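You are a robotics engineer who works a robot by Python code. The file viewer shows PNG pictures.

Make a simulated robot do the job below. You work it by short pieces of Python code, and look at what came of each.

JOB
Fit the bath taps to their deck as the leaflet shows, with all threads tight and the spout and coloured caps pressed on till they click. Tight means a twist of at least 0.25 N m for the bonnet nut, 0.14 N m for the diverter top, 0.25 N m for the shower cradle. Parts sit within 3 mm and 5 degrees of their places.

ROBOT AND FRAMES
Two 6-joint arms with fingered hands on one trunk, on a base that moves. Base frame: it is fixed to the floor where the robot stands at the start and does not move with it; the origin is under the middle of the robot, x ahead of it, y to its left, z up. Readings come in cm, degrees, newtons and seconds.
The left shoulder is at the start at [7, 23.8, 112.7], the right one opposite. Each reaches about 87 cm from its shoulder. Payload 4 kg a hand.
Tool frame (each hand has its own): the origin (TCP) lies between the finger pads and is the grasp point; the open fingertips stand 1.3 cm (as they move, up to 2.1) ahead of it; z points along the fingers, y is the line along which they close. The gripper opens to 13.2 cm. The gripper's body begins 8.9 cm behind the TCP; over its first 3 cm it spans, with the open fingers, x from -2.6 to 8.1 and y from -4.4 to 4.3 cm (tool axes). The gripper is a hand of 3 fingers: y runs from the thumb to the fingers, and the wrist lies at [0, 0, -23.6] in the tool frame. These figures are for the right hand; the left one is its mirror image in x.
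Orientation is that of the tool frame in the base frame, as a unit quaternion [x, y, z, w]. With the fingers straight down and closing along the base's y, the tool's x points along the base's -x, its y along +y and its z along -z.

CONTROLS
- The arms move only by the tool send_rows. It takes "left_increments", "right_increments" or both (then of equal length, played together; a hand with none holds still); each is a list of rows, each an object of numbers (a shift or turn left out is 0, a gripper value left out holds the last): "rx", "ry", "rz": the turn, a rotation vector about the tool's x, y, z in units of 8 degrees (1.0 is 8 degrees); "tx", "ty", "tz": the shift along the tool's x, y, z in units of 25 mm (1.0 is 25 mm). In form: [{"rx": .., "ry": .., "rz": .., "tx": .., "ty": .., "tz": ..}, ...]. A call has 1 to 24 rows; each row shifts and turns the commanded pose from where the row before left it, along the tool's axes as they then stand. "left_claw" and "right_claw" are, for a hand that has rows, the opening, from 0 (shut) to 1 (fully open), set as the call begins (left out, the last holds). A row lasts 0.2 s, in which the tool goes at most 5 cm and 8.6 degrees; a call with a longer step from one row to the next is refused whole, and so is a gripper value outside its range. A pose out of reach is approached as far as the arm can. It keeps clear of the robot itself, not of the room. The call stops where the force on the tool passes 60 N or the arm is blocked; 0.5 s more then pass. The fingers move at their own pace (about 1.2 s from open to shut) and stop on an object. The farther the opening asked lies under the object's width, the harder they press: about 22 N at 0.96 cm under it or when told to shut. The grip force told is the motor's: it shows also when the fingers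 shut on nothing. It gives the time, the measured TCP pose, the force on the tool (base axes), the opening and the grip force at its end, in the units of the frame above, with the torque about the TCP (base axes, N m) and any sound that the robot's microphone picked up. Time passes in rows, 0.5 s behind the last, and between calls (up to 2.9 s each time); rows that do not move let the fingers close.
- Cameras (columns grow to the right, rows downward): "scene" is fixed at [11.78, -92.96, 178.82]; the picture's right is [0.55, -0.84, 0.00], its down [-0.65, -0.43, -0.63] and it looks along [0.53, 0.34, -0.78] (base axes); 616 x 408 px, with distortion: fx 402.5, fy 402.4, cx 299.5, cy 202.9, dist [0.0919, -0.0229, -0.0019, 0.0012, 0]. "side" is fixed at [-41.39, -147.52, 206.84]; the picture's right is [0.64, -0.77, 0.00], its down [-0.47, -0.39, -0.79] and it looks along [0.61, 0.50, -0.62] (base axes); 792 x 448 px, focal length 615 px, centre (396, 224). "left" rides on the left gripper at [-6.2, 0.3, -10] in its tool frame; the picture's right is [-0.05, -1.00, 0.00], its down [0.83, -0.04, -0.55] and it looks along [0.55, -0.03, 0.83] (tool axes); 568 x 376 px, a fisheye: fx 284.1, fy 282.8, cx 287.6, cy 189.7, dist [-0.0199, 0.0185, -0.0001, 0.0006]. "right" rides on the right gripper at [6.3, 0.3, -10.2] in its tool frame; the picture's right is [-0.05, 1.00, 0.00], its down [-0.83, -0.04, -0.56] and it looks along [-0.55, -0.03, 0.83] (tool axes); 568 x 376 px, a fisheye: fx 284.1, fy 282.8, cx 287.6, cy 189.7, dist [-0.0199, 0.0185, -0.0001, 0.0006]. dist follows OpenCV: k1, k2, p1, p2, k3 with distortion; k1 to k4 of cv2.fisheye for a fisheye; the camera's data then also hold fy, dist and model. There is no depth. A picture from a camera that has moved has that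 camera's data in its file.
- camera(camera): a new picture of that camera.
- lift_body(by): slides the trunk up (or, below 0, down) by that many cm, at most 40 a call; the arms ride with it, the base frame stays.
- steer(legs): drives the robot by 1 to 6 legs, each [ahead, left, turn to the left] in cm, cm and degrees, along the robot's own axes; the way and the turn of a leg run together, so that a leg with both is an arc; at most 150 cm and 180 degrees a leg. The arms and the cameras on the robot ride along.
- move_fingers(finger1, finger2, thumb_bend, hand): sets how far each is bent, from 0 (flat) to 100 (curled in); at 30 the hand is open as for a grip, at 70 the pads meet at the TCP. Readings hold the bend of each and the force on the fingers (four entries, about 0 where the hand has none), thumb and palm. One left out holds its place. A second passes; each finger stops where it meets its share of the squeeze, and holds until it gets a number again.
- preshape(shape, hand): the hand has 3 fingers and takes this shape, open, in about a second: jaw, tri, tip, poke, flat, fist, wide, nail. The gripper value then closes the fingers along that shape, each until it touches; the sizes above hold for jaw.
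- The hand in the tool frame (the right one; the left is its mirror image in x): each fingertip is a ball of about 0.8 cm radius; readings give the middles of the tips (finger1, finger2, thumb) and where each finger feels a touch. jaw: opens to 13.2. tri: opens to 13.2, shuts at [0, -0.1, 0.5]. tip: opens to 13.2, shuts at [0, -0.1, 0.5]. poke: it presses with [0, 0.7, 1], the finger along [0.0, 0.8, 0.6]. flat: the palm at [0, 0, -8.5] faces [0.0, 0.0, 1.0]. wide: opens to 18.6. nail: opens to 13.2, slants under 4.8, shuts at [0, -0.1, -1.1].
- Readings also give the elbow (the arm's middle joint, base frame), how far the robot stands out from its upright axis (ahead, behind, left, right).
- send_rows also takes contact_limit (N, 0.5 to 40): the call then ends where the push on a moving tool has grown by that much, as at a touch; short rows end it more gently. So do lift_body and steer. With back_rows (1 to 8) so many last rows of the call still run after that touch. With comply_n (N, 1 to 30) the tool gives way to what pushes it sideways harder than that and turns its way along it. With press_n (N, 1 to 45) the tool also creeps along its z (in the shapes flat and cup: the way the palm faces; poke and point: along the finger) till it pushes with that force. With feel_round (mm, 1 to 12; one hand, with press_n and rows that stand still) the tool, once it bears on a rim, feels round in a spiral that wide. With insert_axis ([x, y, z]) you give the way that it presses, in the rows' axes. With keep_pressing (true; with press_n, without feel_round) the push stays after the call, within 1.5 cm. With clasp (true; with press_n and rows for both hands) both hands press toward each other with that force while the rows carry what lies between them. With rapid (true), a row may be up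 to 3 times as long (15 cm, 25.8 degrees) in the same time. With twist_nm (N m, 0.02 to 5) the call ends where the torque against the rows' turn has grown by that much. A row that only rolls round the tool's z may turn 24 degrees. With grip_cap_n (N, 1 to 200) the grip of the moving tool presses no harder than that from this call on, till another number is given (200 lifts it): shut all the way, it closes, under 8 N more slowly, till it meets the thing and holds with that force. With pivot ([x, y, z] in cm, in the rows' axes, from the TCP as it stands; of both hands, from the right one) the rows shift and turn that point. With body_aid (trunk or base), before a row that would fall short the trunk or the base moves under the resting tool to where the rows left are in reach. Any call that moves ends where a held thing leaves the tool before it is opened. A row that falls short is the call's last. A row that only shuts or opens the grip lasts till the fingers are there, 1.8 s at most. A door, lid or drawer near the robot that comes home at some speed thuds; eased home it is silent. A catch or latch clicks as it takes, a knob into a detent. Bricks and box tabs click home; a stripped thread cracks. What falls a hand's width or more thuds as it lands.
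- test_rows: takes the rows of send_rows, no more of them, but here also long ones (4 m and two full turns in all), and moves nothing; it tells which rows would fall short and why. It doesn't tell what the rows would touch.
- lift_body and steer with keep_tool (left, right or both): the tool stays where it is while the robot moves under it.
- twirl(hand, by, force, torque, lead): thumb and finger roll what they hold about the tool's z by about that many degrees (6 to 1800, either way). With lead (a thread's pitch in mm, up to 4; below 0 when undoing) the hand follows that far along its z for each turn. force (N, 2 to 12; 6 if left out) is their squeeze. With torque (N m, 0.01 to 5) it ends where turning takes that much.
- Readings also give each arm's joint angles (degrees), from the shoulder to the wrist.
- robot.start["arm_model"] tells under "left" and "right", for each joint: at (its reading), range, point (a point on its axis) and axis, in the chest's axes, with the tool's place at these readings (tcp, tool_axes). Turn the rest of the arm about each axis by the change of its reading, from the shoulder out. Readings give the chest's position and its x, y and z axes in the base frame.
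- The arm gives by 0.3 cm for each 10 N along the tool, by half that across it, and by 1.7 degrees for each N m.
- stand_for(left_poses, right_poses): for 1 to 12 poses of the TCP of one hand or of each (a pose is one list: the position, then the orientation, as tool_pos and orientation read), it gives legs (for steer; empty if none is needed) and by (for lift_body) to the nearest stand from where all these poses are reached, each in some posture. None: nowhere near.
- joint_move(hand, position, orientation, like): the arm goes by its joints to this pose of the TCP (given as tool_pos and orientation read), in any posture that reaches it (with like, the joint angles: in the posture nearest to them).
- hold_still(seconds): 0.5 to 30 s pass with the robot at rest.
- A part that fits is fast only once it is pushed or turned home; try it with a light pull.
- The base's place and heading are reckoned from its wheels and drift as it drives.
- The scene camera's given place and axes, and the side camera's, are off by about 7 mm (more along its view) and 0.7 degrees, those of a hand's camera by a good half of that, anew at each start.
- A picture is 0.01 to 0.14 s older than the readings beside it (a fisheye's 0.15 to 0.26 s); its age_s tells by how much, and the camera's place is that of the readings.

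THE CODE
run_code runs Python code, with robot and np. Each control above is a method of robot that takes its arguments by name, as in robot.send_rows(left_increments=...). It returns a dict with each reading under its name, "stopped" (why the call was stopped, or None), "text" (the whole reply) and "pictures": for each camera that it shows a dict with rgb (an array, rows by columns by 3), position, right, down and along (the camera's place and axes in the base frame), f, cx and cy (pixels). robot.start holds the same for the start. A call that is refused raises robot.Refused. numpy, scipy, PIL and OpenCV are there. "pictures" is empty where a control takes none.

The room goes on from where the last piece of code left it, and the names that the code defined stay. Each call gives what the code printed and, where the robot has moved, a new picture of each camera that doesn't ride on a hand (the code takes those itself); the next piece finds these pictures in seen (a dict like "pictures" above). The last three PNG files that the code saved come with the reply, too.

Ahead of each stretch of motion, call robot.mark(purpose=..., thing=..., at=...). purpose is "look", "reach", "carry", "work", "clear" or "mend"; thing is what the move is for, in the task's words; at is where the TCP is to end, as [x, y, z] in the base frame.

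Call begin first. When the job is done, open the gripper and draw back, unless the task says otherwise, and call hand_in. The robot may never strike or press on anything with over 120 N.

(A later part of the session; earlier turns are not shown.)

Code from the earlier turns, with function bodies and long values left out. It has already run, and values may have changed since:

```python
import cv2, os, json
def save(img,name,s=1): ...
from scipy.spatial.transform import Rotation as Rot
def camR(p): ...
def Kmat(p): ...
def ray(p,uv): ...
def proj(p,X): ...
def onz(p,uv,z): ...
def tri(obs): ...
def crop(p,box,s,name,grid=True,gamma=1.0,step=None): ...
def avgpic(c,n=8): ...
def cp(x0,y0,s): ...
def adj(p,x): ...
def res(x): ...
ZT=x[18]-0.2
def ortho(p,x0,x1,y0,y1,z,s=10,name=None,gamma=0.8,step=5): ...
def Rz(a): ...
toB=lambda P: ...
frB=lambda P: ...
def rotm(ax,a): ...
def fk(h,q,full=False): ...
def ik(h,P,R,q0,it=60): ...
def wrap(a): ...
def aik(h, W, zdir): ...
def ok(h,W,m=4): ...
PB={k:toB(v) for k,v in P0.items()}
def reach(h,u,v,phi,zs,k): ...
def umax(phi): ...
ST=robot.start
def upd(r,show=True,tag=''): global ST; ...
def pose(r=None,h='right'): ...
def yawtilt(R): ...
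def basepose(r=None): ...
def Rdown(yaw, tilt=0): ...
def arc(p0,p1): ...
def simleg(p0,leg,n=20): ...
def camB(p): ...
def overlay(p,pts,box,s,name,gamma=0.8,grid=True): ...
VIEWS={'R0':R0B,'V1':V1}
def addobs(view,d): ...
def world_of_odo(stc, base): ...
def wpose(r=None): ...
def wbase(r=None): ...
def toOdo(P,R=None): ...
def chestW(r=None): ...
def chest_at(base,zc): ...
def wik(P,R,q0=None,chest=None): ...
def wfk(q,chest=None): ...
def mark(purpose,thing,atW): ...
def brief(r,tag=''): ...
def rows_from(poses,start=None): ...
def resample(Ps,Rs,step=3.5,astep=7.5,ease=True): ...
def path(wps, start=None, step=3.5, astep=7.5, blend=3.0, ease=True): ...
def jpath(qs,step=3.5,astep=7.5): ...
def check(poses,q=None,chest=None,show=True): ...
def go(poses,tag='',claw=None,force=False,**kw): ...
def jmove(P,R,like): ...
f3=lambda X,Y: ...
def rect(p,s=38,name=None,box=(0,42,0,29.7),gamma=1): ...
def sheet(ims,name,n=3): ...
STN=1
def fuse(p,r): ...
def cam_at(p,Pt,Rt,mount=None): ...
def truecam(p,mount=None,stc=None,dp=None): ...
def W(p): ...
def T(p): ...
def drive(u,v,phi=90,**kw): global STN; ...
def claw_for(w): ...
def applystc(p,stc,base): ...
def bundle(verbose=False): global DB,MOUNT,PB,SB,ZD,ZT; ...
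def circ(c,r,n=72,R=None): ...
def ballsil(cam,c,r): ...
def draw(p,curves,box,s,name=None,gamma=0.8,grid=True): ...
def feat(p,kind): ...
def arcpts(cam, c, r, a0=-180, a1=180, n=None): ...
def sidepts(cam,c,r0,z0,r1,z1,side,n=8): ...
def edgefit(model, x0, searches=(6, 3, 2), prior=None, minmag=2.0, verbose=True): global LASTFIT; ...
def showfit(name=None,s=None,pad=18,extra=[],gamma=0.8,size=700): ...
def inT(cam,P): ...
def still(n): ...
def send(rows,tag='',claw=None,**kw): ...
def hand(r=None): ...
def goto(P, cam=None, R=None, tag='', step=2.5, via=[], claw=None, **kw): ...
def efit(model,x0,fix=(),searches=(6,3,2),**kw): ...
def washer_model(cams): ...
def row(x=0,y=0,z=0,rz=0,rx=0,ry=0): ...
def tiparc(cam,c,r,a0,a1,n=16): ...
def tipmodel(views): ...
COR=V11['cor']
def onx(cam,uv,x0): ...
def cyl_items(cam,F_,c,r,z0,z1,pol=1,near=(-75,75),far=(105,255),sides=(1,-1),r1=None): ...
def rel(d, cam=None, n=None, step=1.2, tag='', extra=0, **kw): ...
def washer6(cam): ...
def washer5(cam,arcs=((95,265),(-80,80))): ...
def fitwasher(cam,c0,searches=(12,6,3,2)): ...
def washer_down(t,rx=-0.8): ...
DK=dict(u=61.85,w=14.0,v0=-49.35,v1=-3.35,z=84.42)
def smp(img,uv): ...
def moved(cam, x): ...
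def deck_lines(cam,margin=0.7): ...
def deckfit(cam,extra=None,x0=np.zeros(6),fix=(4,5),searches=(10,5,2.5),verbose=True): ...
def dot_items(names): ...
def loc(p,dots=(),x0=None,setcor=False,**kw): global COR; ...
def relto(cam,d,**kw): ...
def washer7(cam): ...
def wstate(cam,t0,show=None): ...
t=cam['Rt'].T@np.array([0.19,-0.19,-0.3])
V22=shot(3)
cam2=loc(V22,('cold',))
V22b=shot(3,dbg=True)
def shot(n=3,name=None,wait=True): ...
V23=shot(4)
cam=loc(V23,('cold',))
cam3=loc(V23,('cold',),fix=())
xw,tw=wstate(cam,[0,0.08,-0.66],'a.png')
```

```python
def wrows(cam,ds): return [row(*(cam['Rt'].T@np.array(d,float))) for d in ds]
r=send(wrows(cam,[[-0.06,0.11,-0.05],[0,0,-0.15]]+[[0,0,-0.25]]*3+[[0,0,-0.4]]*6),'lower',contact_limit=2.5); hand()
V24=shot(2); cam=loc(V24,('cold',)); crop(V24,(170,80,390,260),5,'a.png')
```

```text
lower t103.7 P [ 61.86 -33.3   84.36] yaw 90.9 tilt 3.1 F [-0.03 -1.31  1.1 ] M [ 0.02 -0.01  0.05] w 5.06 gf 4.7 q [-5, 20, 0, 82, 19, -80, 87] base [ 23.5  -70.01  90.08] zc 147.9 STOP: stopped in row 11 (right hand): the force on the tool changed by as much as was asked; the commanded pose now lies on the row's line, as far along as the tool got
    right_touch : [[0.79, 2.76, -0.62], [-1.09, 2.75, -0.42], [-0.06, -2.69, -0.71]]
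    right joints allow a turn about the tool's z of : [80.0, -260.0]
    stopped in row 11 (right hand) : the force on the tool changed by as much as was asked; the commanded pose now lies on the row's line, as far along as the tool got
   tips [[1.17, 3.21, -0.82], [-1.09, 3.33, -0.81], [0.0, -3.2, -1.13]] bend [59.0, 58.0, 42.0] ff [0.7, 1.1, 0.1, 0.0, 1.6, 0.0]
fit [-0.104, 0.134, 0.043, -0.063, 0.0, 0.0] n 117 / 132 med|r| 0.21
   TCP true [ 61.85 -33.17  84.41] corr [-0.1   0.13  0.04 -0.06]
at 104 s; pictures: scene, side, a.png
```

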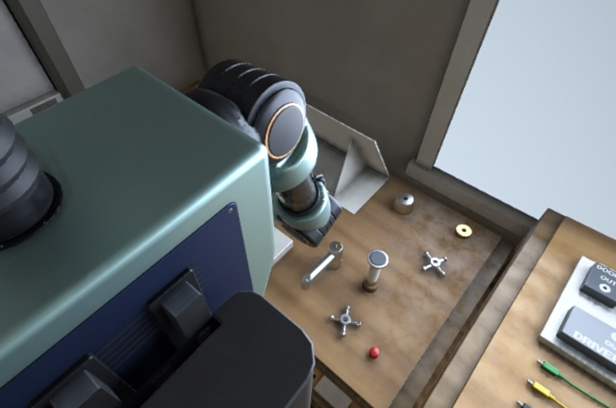

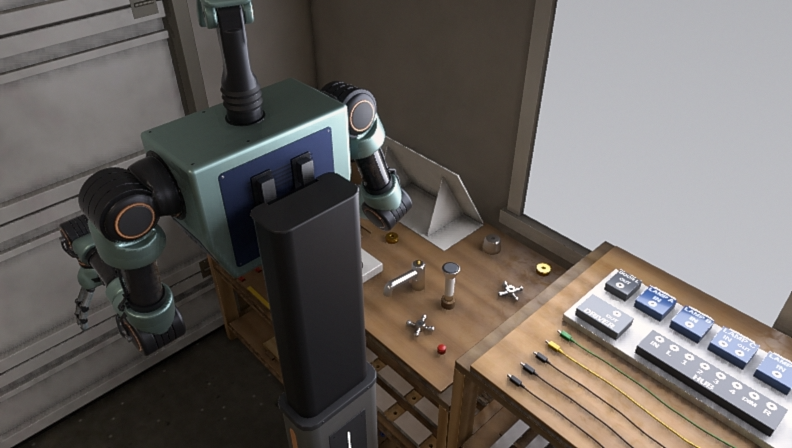

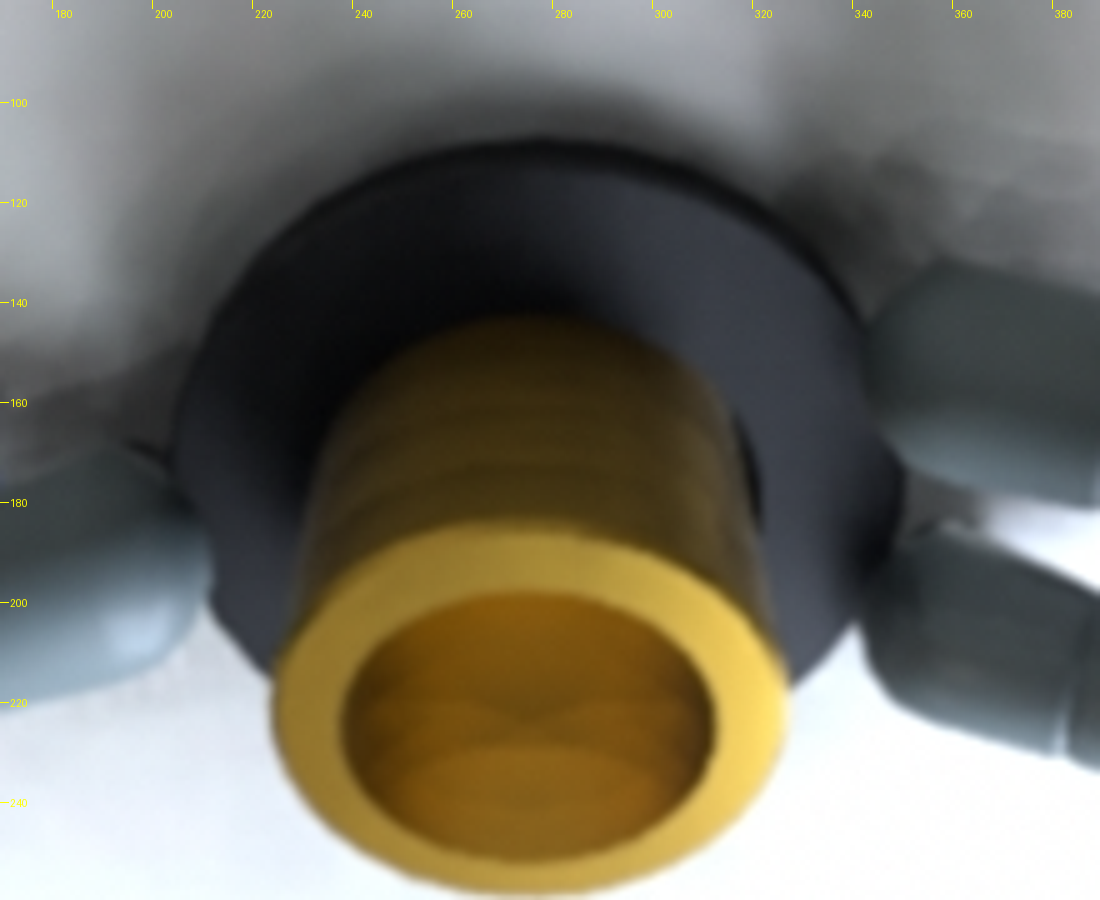

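```python
mark('clear','washer',[61.85,-33.3,91])
P,R=wpose()
r=send(wrows(cam,[[0,0,0.3],[0,0,0.3],[0,0,0.8]]),'release',claw=claw_for(5.6))
b=PB['washerB']; mark('reach','washer',[b[0],b[1],81.1])
P,R=wpose()
ps=path([P+[0,0,6.5],([63.5,-21,94.5],90,0)],step=3.5); check(ps); go(ps)
V25=shot(3,'V25'); cam=loc(V25,('cold',),setcor=True)
x=efit(lambda x:washer_model([cam])(x)[1:2],[61.85,-33.33,84.9,2.8,1.675,0.48],fix=[3,4,5])
drive(24.0,-37)
V26=shot(3,'V26'); overlay(W(V26),PB,(0,0,568,376),2.8,'b.png'); crop(V25,(0,0,568,376),2.5,'a.png')
```

```text
release t105.3 P [ 61.83 -33.43  85.85] yaw 90.9 tilt 3.1 F [-0.31  0.06  0.1 ] M [-0.01 -0.01  0.02] w 5.52 gf 0.1 q [-6, 22, 0, 85, 20, -82, 88] base [ 23.5  -70.01  90.08] zc 147.9 STOP: None
    right joints allow a turn about the tool's z of : [80.0, -260.0]
check n 7 err 0.00 qmin [ -8.  23.  76.  21. -92.  85.] qmax [ 14.  27.  96.  26. -84.  92.] qend [ 14.  23.  76.  22. -92.  85.] elbow zmin 118
 t107.3 P [ 63.45 -20.96  94.41] yaw 90.0 tilt 0.3 F [-0.1  -0.01  0.1 ] M [-0.02  0.01 -0.02] w 5.54 gf 0.0 q [14, 23, 0, 77, 22, -92, 85] base [ 23.5  -70.01  90.08] zc 147.9 STOP: None
    right joints allow a turn about the tool's z of : [80.0, -250.0]
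fit [-0.075, 0.09, 0.054, -0.022, 0.0, 0.0] n 145 / 145 med|r| 0.10
   TCP true [ 63.56 -20.7   94.43] corr [-0.07  0.09  0.05 -0.02]
fit [61.849, -33.365, 84.951, 2.8, 1.675, 0.48] n 24 / 24 med|r| 0.09
drive t110.8 P [64.13 12.76 94.38] yaw 89.8 tilt 0.2 F [-0.98  0.58 -0.4 ] M [0.01 0.03 0.04] w 5.54 gf 0.1 q [14, 23, 0, 77, 22, -92, 85] base [ 23.92 -36.32  90.15] zc 148.1 STOP: None
at 111 s; pictures: scene, side, b.png, a.png
```

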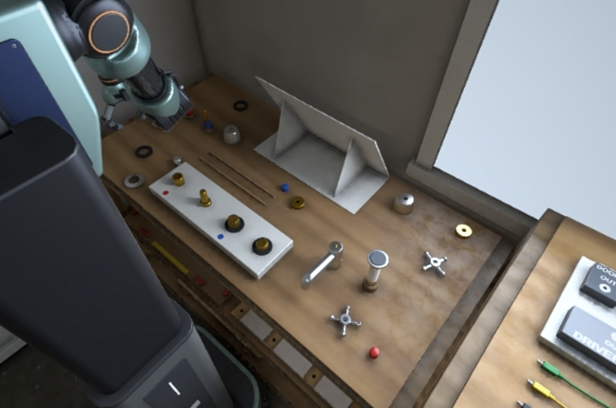

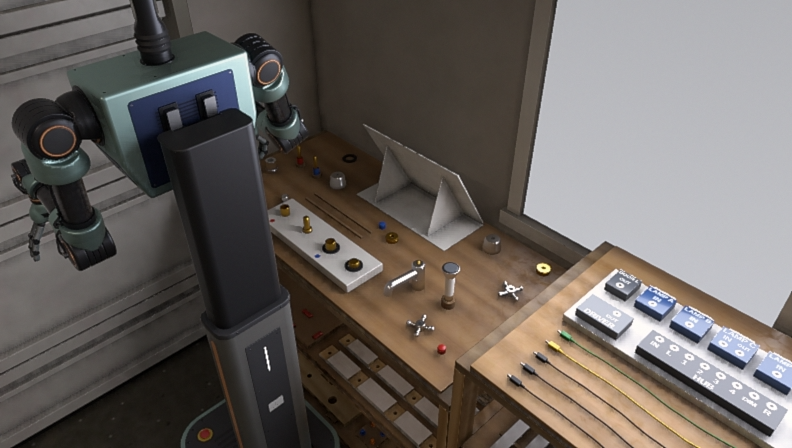

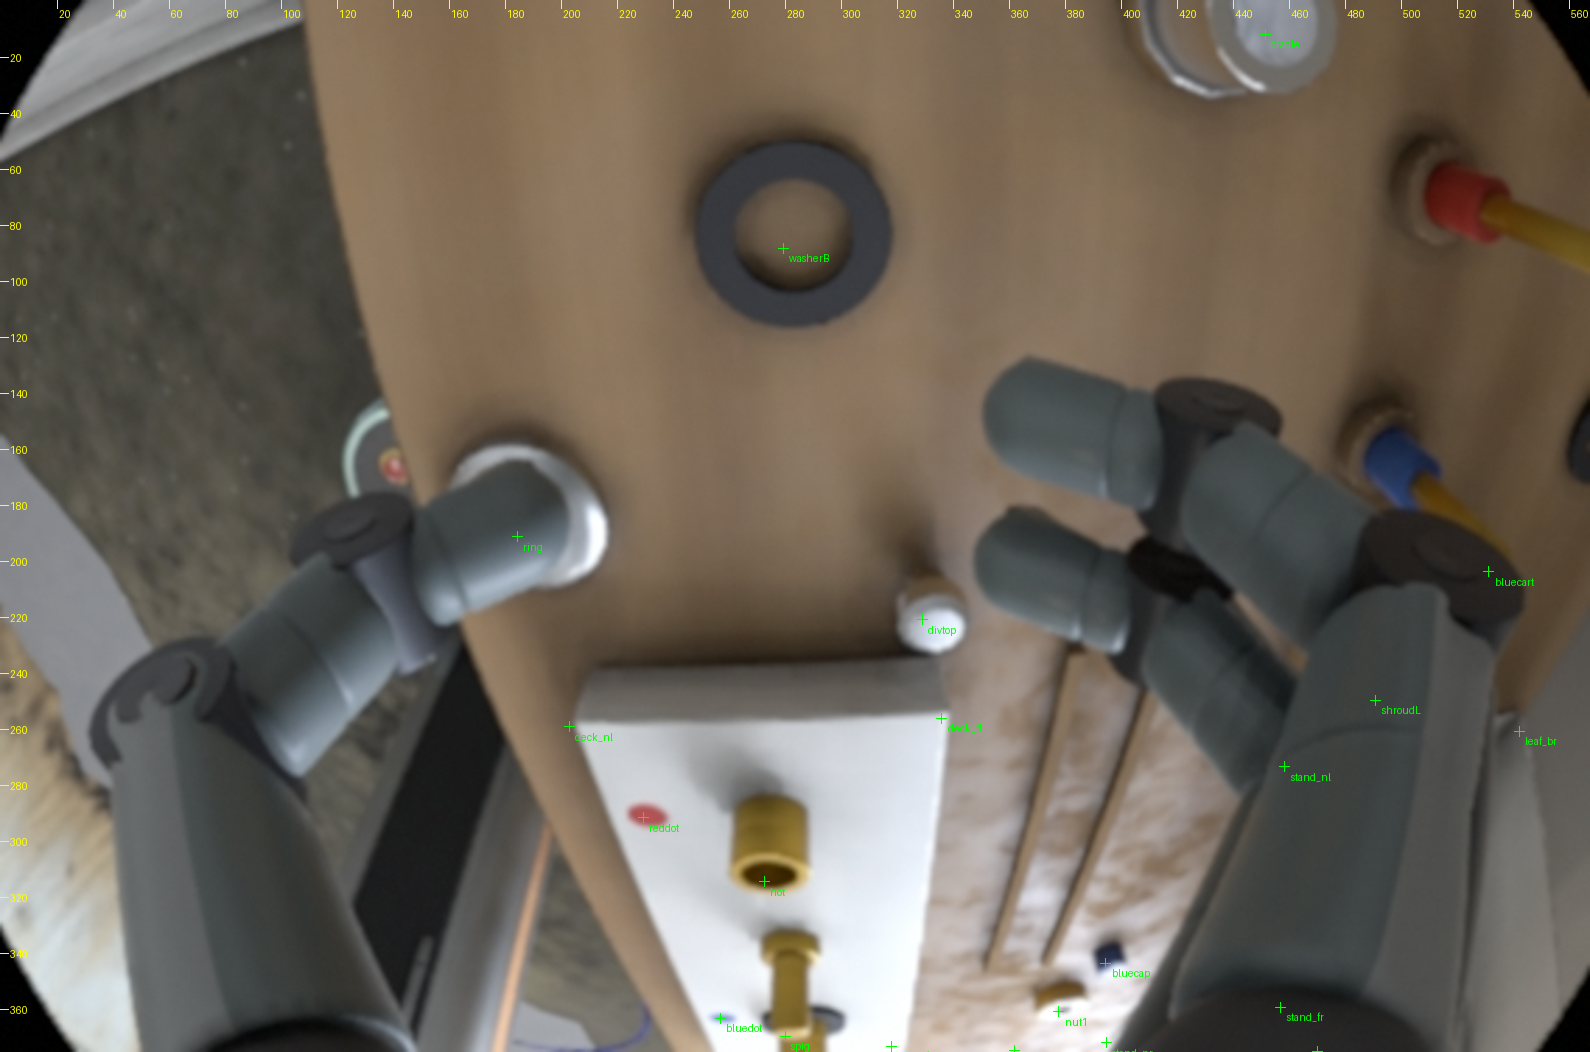

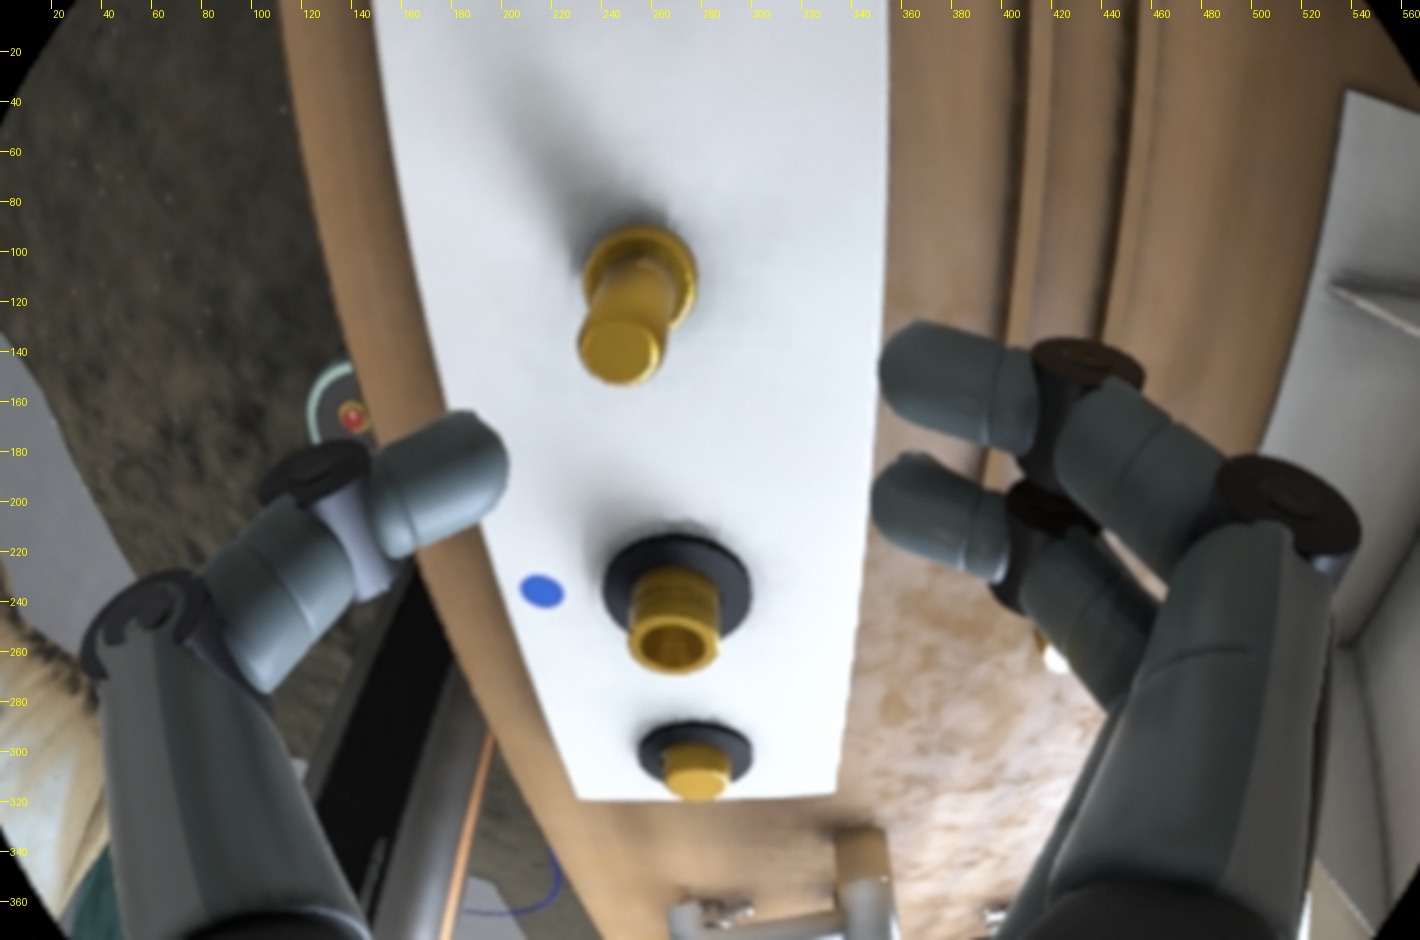

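```python
cam=W(V25); cam=loc(V25,('cold',),verbose=False); F_=feat(cam,'b'); Fc=feat(cam,'rgb')
xs=efit(lambda x:[(cam,F_,arcpts(cam,[x[0],x[1],DK['z']],x[2],-60,60),1),(cam,F_,arcpts(cam,[x[0],x[1],x[3]],x[2],-130,-95),1),(cam,F_,arcpts(cam,[x[0],x[1],x[3]],x[2],95,120),1),(cam,F_,arcpts(cam,[x[0],x[1],x[5]],x[4],100,260),1),(cam,F_,sidepts(cam,x[:2],x[4],87.8,x[4],89.5,1),1),(cam,F_,sidepts(cam,x[:2],x[4],87.8,x[4],89.5,-1),1)],[61.85,-21.33,1.57,85.4,0.95,90],searches=(4,3,2)); ims=showfit()
cam=loc(V26,('hot',),setcor=True); ims+=showfit(s=3); sheet(ims,'a.png')
c,t=fitwasher(cam,onz(cam,(283,83),ZT+0.48))
goto(np.r_[c[:2],85.0],cam,Rdown(90),step=3)
V27=shot(3,'V27'); cam=W(V27); c,t=fitwasher(cam,c); crop(V27,(0,0,568,376),2.5,'b.png')
```

```text
TCP true [ 63.56 -20.7   94.43] corr [-0.07  0.09  0.05 -0.02]
fit [61.849, -21.118, 1.55, 85.585, 0.985, 89.71] n 73 / 84 med|r| 0.13
fit [-2.691, 2.646, 1.484, 7.152, 0.0, 0.0] n 36 / 36 med|r| 0.02
   TCP true [61.5  15.25 95.84] corr [-2.69  2.65  1.48  7.15]
fit [61.602, 16.049, 83.294, 2.8, 1.675, 0.48] n 124 / 128 med|r| 0.21
washer in tool [ 0.78  0.16 12.55]
 t113.4 P [61.42 15.93 83.55] yaw 90.1 tilt 0.3 F [ 0.36 -0.46  0.7 ] M [-0.02 -0.02 -0.01] w 5.54 gf 0.1 q [23, 17, 0, 46, 16, -70, 85] base [ 27.64 -38.32  97.31] zc 148.1 STOP: None
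    right joints allow a turn about the tool's z of : [80.0, -250.0]
fit [61.488, 16.222, 82.906, 2.8, 1.675, 0.48] n 48 / 128 med|r| 0.85
washer in tool [0.3  0.04 0.61]
at 114 s; pictures: scene, side, a.png, b.png
```

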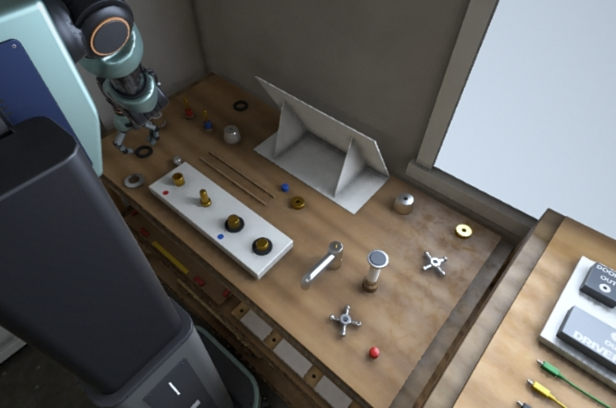

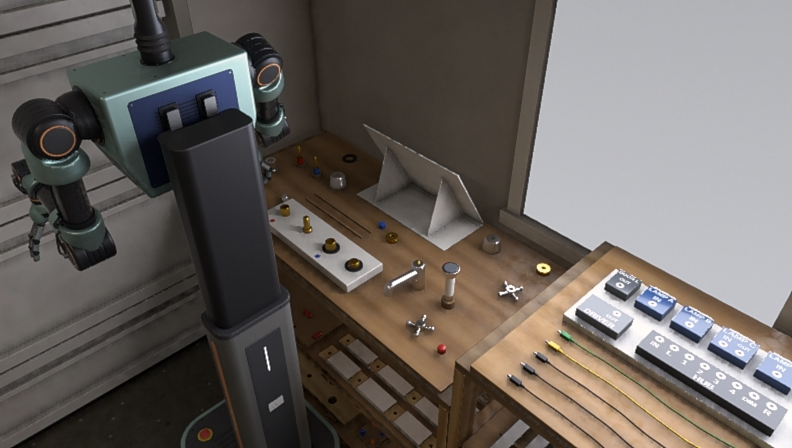

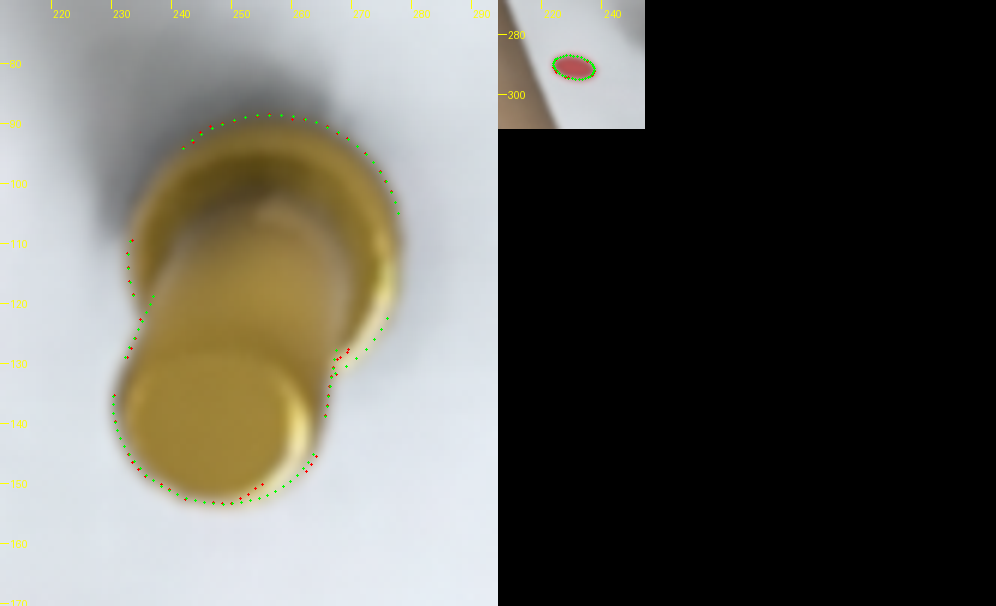

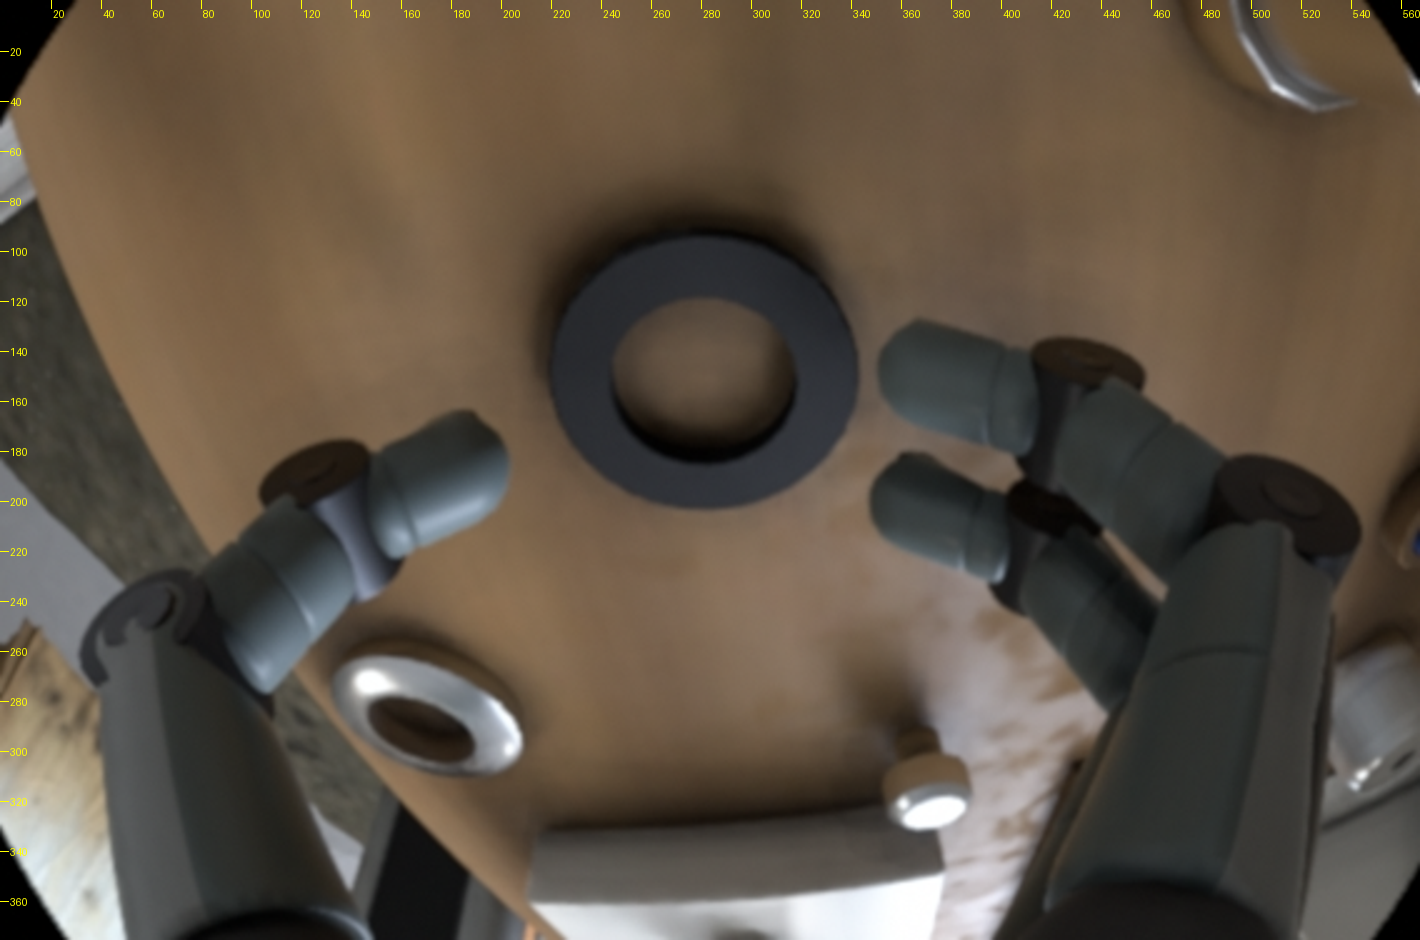

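```python
COR=V26['cor']
import inspect
def deck_lines(cam,margin=0.7,dmax=48):
    L=[]; u0,u1=DK['u']-DK['w']/2,DK['u']+DK['w']/2; z=DK['z']; cp_=cam['position']
    vs=np.arange(DK['v0']+0.5,DK['v1']-0.4,0.35); us=np.arange(u0+0.5,u1-0.4,0.35)
    for P,N,Tn in [(np.c_[vs*0+u0,vs,vs*0+z],[-1,0,0],[0,1,0]),(np.c_[vs*0+u1,vs,vs*0+z],[1,0,0],[0,1,0]),(np.c_[us,us*0+DK['v0'],us*0+z],[0,-1,0],[1,0,0]),(np.c_[us,us*0+DK['v1'],us*0+z],[0,1,0],[1,0,0])]:
        N=np.array(N,float); side=(cp_-P[0])@N>-0.05
        if side: P=P+0.0
        uv=proj(cam,P); a=smp(cam['rgb'],proj(cam,P-margin*N)); b=smp(cam['rgb'],proj(cam,P+margin*N))
        g=(uv[:,0]>8)&(uv[:,0]<560)&(uv[:,1]>6)&(uv[:,1]<370)&(np.hypot(uv[:,0]-287,uv[:,1]-190)<290)&(a[:,2]>b[:,2]+35)&(a[:,2]>0.9*a[:,0])&(a[:,0]>0.87*a[:,2])&(a[:,2]>120)&(np.linalg.norm(P-cp_,axis=1)<dmax)
        if side:
            if (cp_-P[0])@N<5: continue
            g&=(b[:,0]>=b[:,2]-4)
        else: g&=(b[:,0]>b[:,2]+14)
        g=g&np.roll(g,1)&np.roll(g,-1)
        if g.sum()>3: L.append((P[g],np.tile(N,(g.sum(),1)),np.tile(Tn,(g.sum(),1))))
    return L
_loc=loc
def loc(p,dots=(),x0=None,setcor=False,maxcorr=(2.5,2.5,0.35,2.5),**kw):
    global COR
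    c=_loc(p,dots,x0,False,**kw); cam=W(p)
    d=c['Pt']-cam['Pt']; dy=np.degrees(Rot.from_matrix(c['Rt']@cam['Rt'].T).as_rotvec()[2]); n=sum(len(l[2]) for l in LASTFIT)-36*len(dots)
    if n<25 or np.any(np.abs(np.r_[d,dy])>maxcorr): raise RuntimeError('deck fit doubtful: n %d corr %s %.2f'%(n,d,dy))
    if setcor:
        R=Rz(dy); t=cam['Pt']+np.r_[d[:2],0]-R@cam['Pt']; C0=p['cor']; COR=(R@C0[0],R@C0[1]+t)
    return c
cam=loc(V26,('hot',),setcor=True); showfit('a.png',s=4)
V27['cor']=COR; cam=W(V27); brief(ST)
c,t=fitwasher(cam,onz(cam,(281,149),ZT+0.48)); showfit('b.png')
```

```text
fit [-0.264, -0.219, 0.008, -0.02, 0.0, 0.0] n 178 / 178 med|r| 0.19
   TCP true [63.93 12.39 94.36] corr [-0.26 -0.22  0.01 -0.02]
 t113.9 P [63.95 13.05 83.54] yaw 82.9 tilt 0.3 F [ 0.12 -0.19 -0.1 ] M [-0.    0.02  0.02] w 5.54 gf 0.0 q [23, 17, 0, 46, 16, -70, 85] base [ 23.64 -36.53  90.13] zc 148.0 STOP: None
    left_mean force : [-0.28, -0.01, 0.14]
    right_mean force : [0.62, -0.21, 0.16]
fit [64.129, 13.004, 81.801, 2.8, 1.675, 0.48] n 118 / 128 med|r| 0.20
washer in tool [-0.03  0.18  1.71]
at 114 s; pictures: a.png, b.png
```

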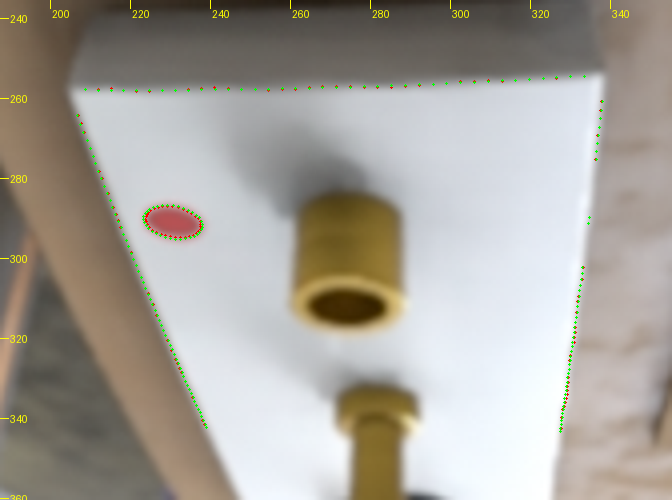

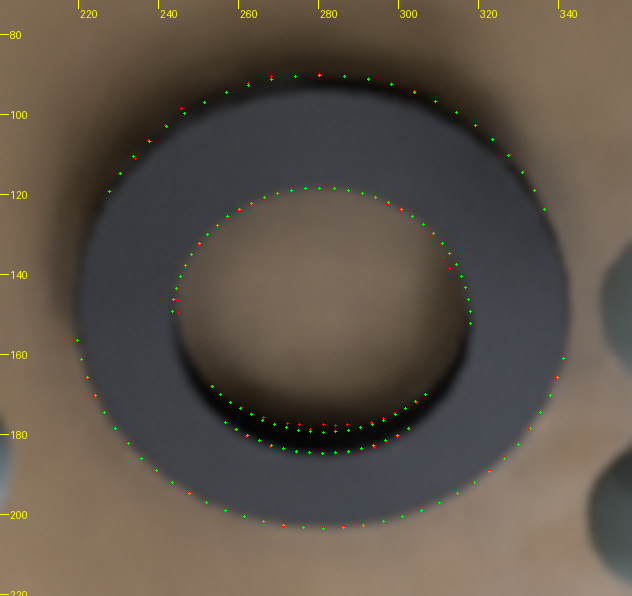

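```python
def washer_down(t,rx=-0.9):
    d=np.array([t[0]-0.02,t[1]-0.05,t[2]+0.0])
    rows=[row(d[0]*0.7,d[1]*0.7,d[2]*0.35,rx=rx/2),row(d[0]*0.3,d[1]*0.3,d[2]*0.35,rx=rx/2),row(z=d[2]*0.3)]
    r=send(rows+still(3),'down',press_n=3); hand()
    r=send(still(5),'narrow',claw=claw_for(4.9),press_n=4); hand()
    return r
r=washer_down(t)
Va=shot(2,wait=False); crop(Va,(120,60,460,280),4,'a.png')
```

```text
down t115.6 P [64.15 13.26 81.59] yaw 83.2 tilt 0.9 F [ 0.17 -1.29  5.5 ] M [0.01 0.19 0.01] w 5.54 gf 0.1 q [26, 16, 0, 36, 15, -64, 83] base [ 23.64 -36.53  90.13] zc 147.8 STOP: None
    left_mean force : [-0.25, -0.11, 0.18]
    right_mean force : [0.14, -0.52, 3.3]
    right_touch : [None, None, [0.03, -3.35, 0.31]]
    right joints allow a turn about the tool's z of : [80.0, -250.0]
   tips [[1.2, 3.56, -0.49], [-1.2, 3.65, -0.45], [-0.05, -3.58, -0.72]] bend [55.0, 55.0, 42.0] ff [0.1, 0.0, 0.1, 0.1, 5.1, 0.1]
narrow t117.8 P [64.11 13.24 81.34] yaw 83.0 tilt 1.2 F [-1.09 -0.14  3.8 ] M [0.03 0.   0.02] w 5.3 gf 4.0 q [27, 16, 0, 35, 15, -63, 83] base [ 23.64 -36.53  90.13] zc 147.8 STOP: None
    left_mean force : [0.0, 0.01, 0.16]
    right_mean force : [-0.29, -0.75, 4.04]
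    right_touch : [[1.01, 2.88, -0.24], [-0.99, 2.84, -0.3], [0.02, -2.77, -0.21]]
    right joints allow a turn about the tool's z of : [90.0, -250.0]
   tips [[1.17, 3.3, -0.69], [-1.19, 3.23, -0.62], [-0.04, -3.24, -0.91]] bend [58.0, 57.0, 42.0] ff [0.9, 1.3, 0.0, 0.0, 2.7, 0.1]
at 118 s; pictures: scene, side, a.png
```

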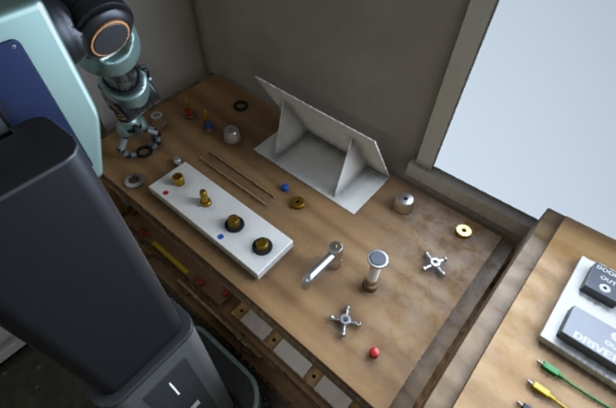

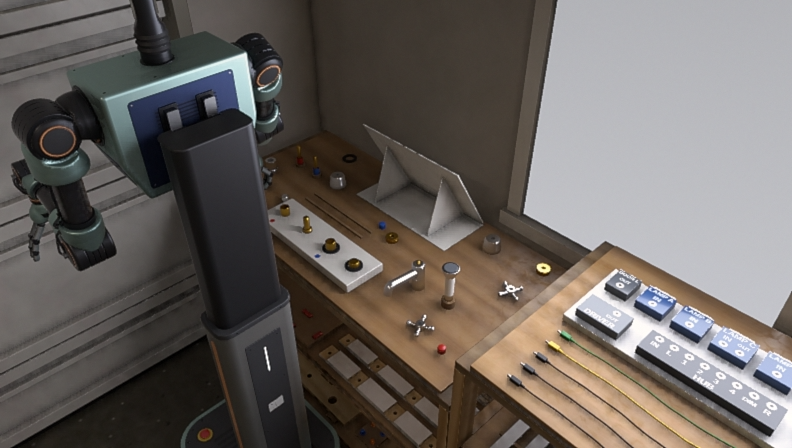

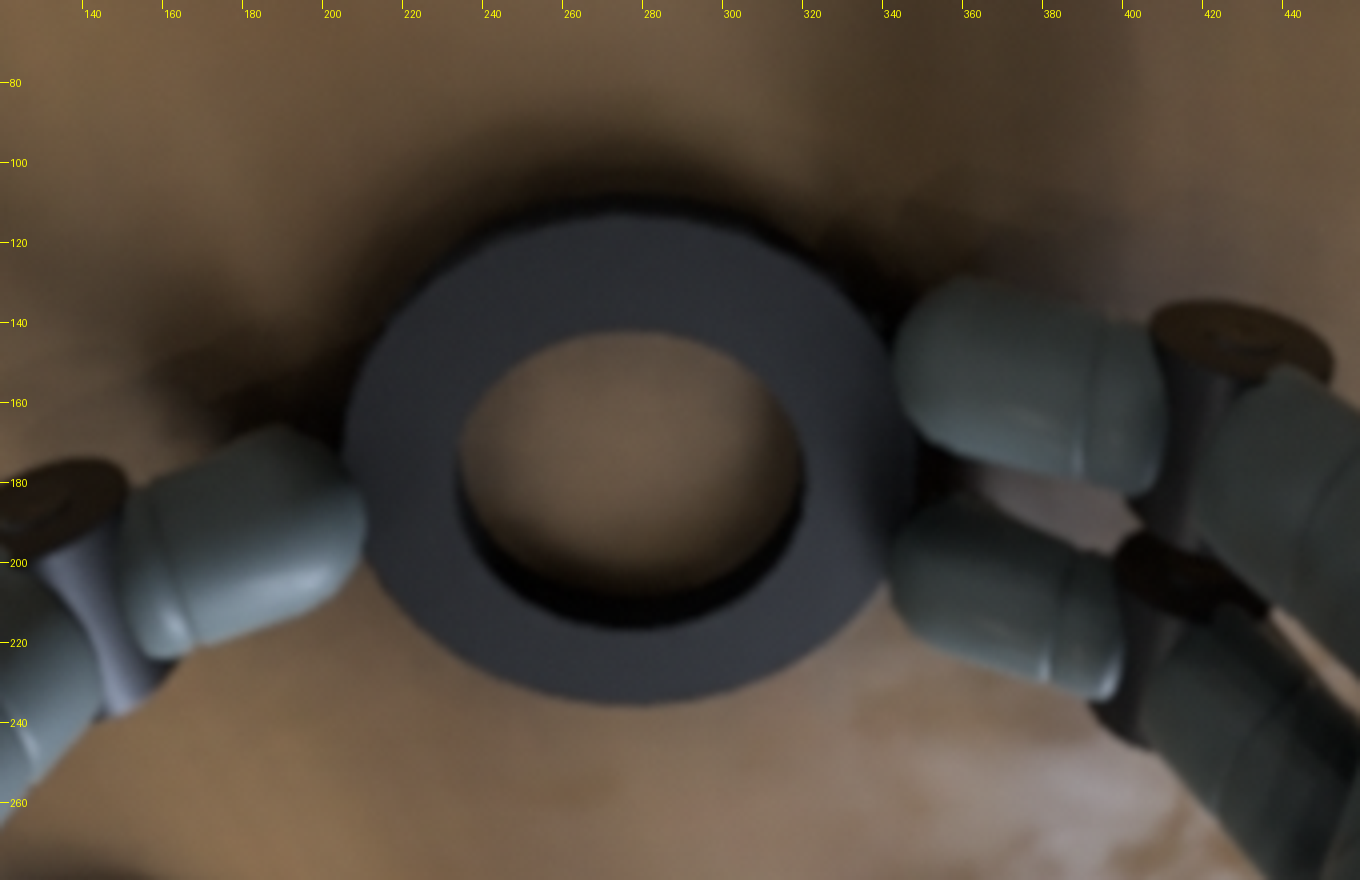

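```python
def washer_lift(rx=0):
    r=send([row(rx=rx/2)]*2+still(2),'seat',press_n=8); hand()
    r=send(still(1),'pinch',claw=0,press_n=6,grip_cap_n=5); hand()
def test_lift():
    r=send([row(z=-0.2),row(z=-0.3),row(z=-0.5)],'lift'); hand()
    Va=shot(2,wait=False); cam=W(Va); xw,tw=wstate(cam,[0,0.08,-0.55]); print(tw); crop(Va,(120,60,460,280),4,'a.png'); return tw
washer_lift()
mark('carry','washer',[61.85,-21.2,84.3])
tw=test_lift()
```

```text
seat t118.8 P [64.11 13.25 81.32] yaw 82.9 tilt 1.4 F [-0.24 -1.24  8.3 ] M [-0.05 -0.01  0.03] w 5.29 gf 3.7 q [27, 16, 0, 34, 14, -63, 83] base [ 23.64 -36.53  90.13] zc 148.1 STOP: None
    left_mean force : [0.19, 0.37, 0.01]
    right_mean force : [-1.14, -1.5, 7.38]
    right_touch : [[1.07, 2.84, 0.05], [-0.95, 2.85, -0.1], [-0.11, -2.84, -0.08]]
    right joints allow a turn about the tool's z of : [90.0, -250.0]
   tips [[1.17, 3.3, -0.69], [-1.19, 3.23, -0.62], [-0.04, -3.24, -0.91]] bend [58.0, 57.0, 42.0] ff [2.1, 2.5, 0.1, 0.1, 4.8, 0.0]
pinch t119.5 P [64.16 13.1  81.27] yaw 83.0 tilt 1.0 F [-0.29 -1.65  4.4 ] M [ 0.02 -0.05  0.02] w 5.13 gf 4.5 q [27, 16, 0, 34, 15, -63, 83] base [ 23.64 -36.53  90.13] zc 148.0 STOP: None
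    right_touch : [[0.96, 2.77, -0.4], [-0.99, 2.75, -0.29], [-0.02, -2.72, -0.41]]
    right joints allow a turn about the tool's z of : [90.0, -250.0]
   tips [[1.18, 3.21, -0.76], [-1.15, 3.32, -0.78], [0.01, -3.3, -1.04]] bend [58.0, 58.0, 42.0] ff [1.4, 2.7, 0.0, 0.0, 3.4, 0.0]
lift t120.5 P [64.09 13.11 82.03] yaw 82.9 tilt 1.1 F [-0.35  0.36  0.  ] M [-0.02  0.03 -0.02] w 5.05 gf 4.5 q [25, 16, 0, 40, 15, -66, 84] base [ 23.64 -36.53  90.13] zc 147.8 STOP: None
    right_touch : [[0.92, 2.58, -0.51], [-0.93, 2.72, -0.53], [0.1, -2.68, -0.57]]
    right joints allow a turn about the tool's z of : [80.0, -250.0]
   tips [[1.15, 3.14, -0.92], [-1.14, 3.24, -0.84], [0.01, -3.3, -1.04]] bend [59.0, 58.0, 42.0] ff [1.0, 1.1, 0.0, 0.0, 2.2, 0.0]
fit [64.143, 12.934, 82.733, 1.645, 0.33, 0.0, 0.05] n 111 / 131 med|r| 0.23
[-0.09  0.04 -0.7 ]
at 121 s; pictures: scene, side, a.png
```

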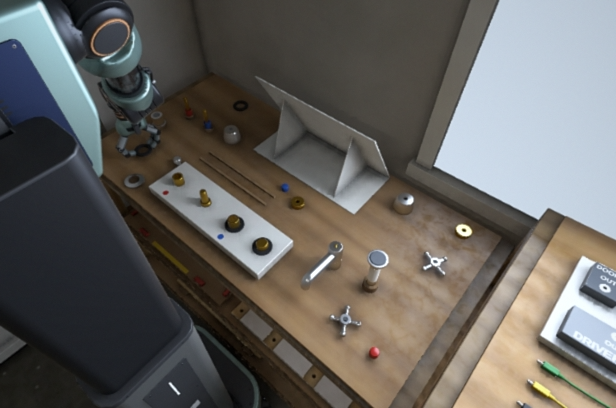

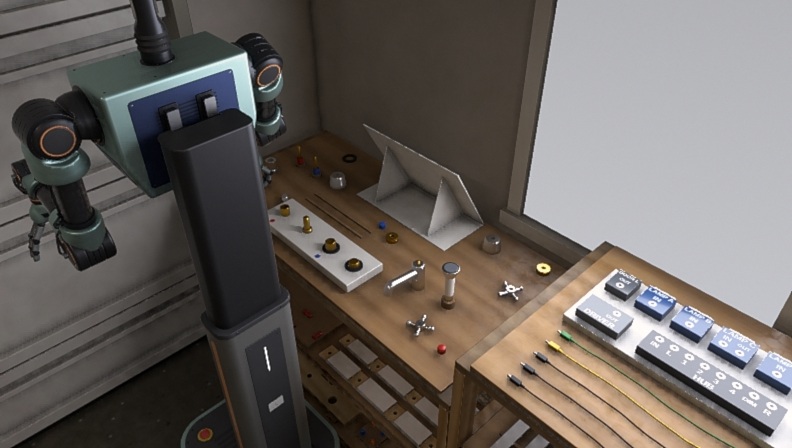

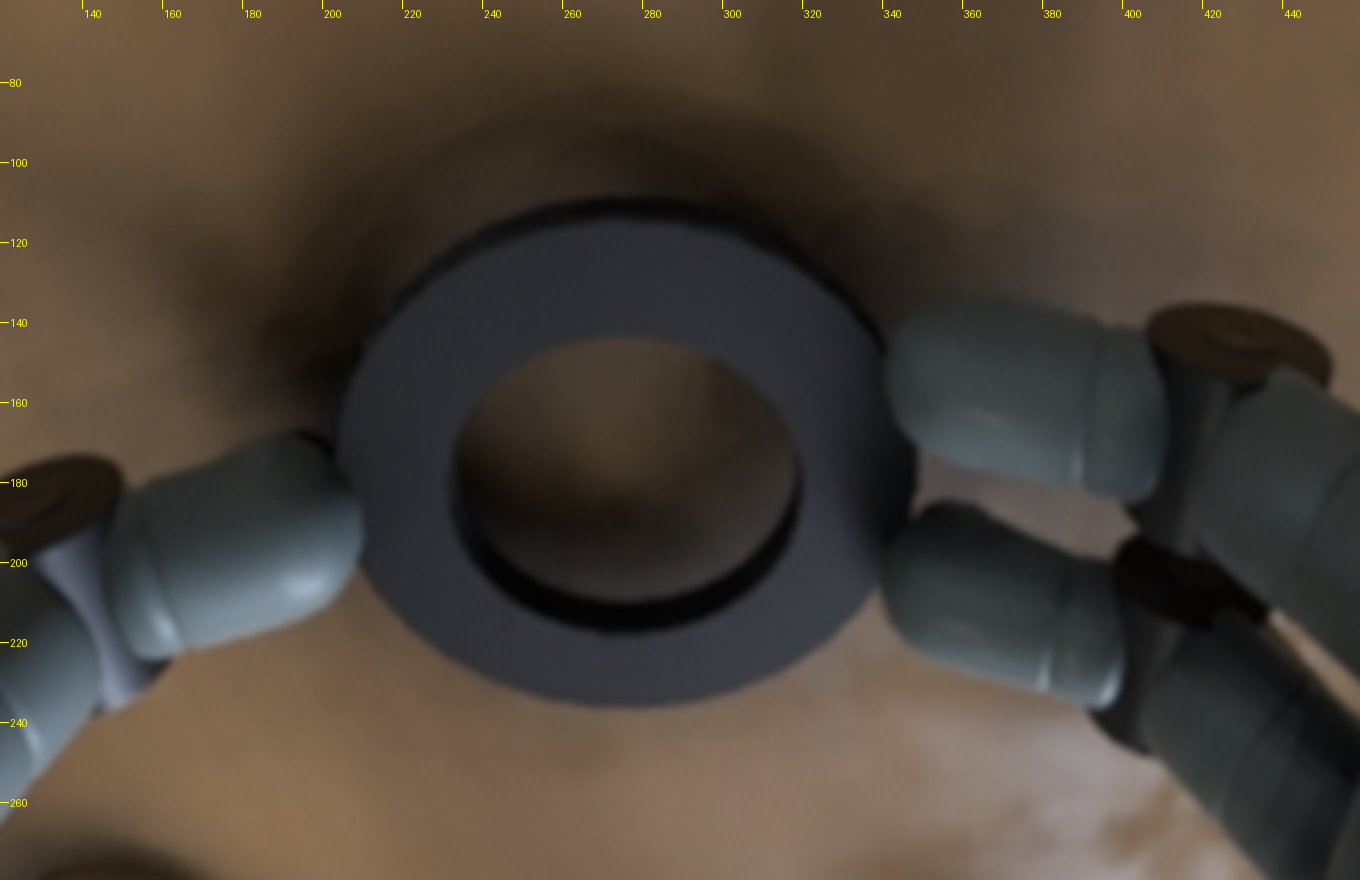

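```python
P,R=wpose(); R=Rz(90-yawtilt(R)[0])@R@Rot.from_euler('y',-1.2,degrees=True).as_matrix()
ps=path([P+[0,-0.5,5],([62.5,-3,90.5],R),[61.8,-14,92],[61.8,-21.2,91.6]],step=3); e,Q=check(ps)
r=go(ps); hand()
V28=shot(4); cam=loc(V28,('cold',)); ims=showfit(s=3)
xw,tw=wstate(cam,tw); print(tw); sheet(ims+showfit(),'a.png')
```

```text
check n 14 err 0.00 qmin [-54.  17.  46.  15. -86.  85.] qmax [ 23.  49. 121.  32. -62. 117.] qend [-54.  49. 121.  30. -62. 117.] elbow zmin 119
 t124.3 P [ 61.68 -21.4   91.34] yaw 89.8 tilt 1.4 F [-0.47  0.54 -0.9 ] M [-0.01 -0.04 -0.02] w 4.95 gf 5.1 q [-54, 48, 0, 121, 29, -62, 116] base [ 23.64 -36.53  90.13] zc 147.8 STOP: None
    right_touch : [[0.74, 2.66, -0.14], [-0.81, 2.83, -0.16], [0.06, -2.65, -0.64]]
    right joints allow a turn about the tool's z of : [50.0, -280.0]
   tips [[1.2, 3.03, -0.97], [-1.2, 3.22, -0.96], [0.07, -3.2, -1.17]] bend [60.0, 59.0, 42.0] ff [0.7, 1.6, 0.1, 0.0, 2.0, 0.0]
fit [0.106, 0.16, 0.037, 0.071, 0.0, 0.0] n 220 / 220 med|r| 0.10
   TCP true [ 61.87 -21.19  91.38] corr [0.11 0.16 0.04 0.07]
fit [61.973, -21.309, 91.9, -1.976, 3.894, 0.0, 0.05] n 121 / 131 med|r| 0.29
[-0.12  0.11 -0.52]
at 125 s; pictures: scene, side, a.png
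```

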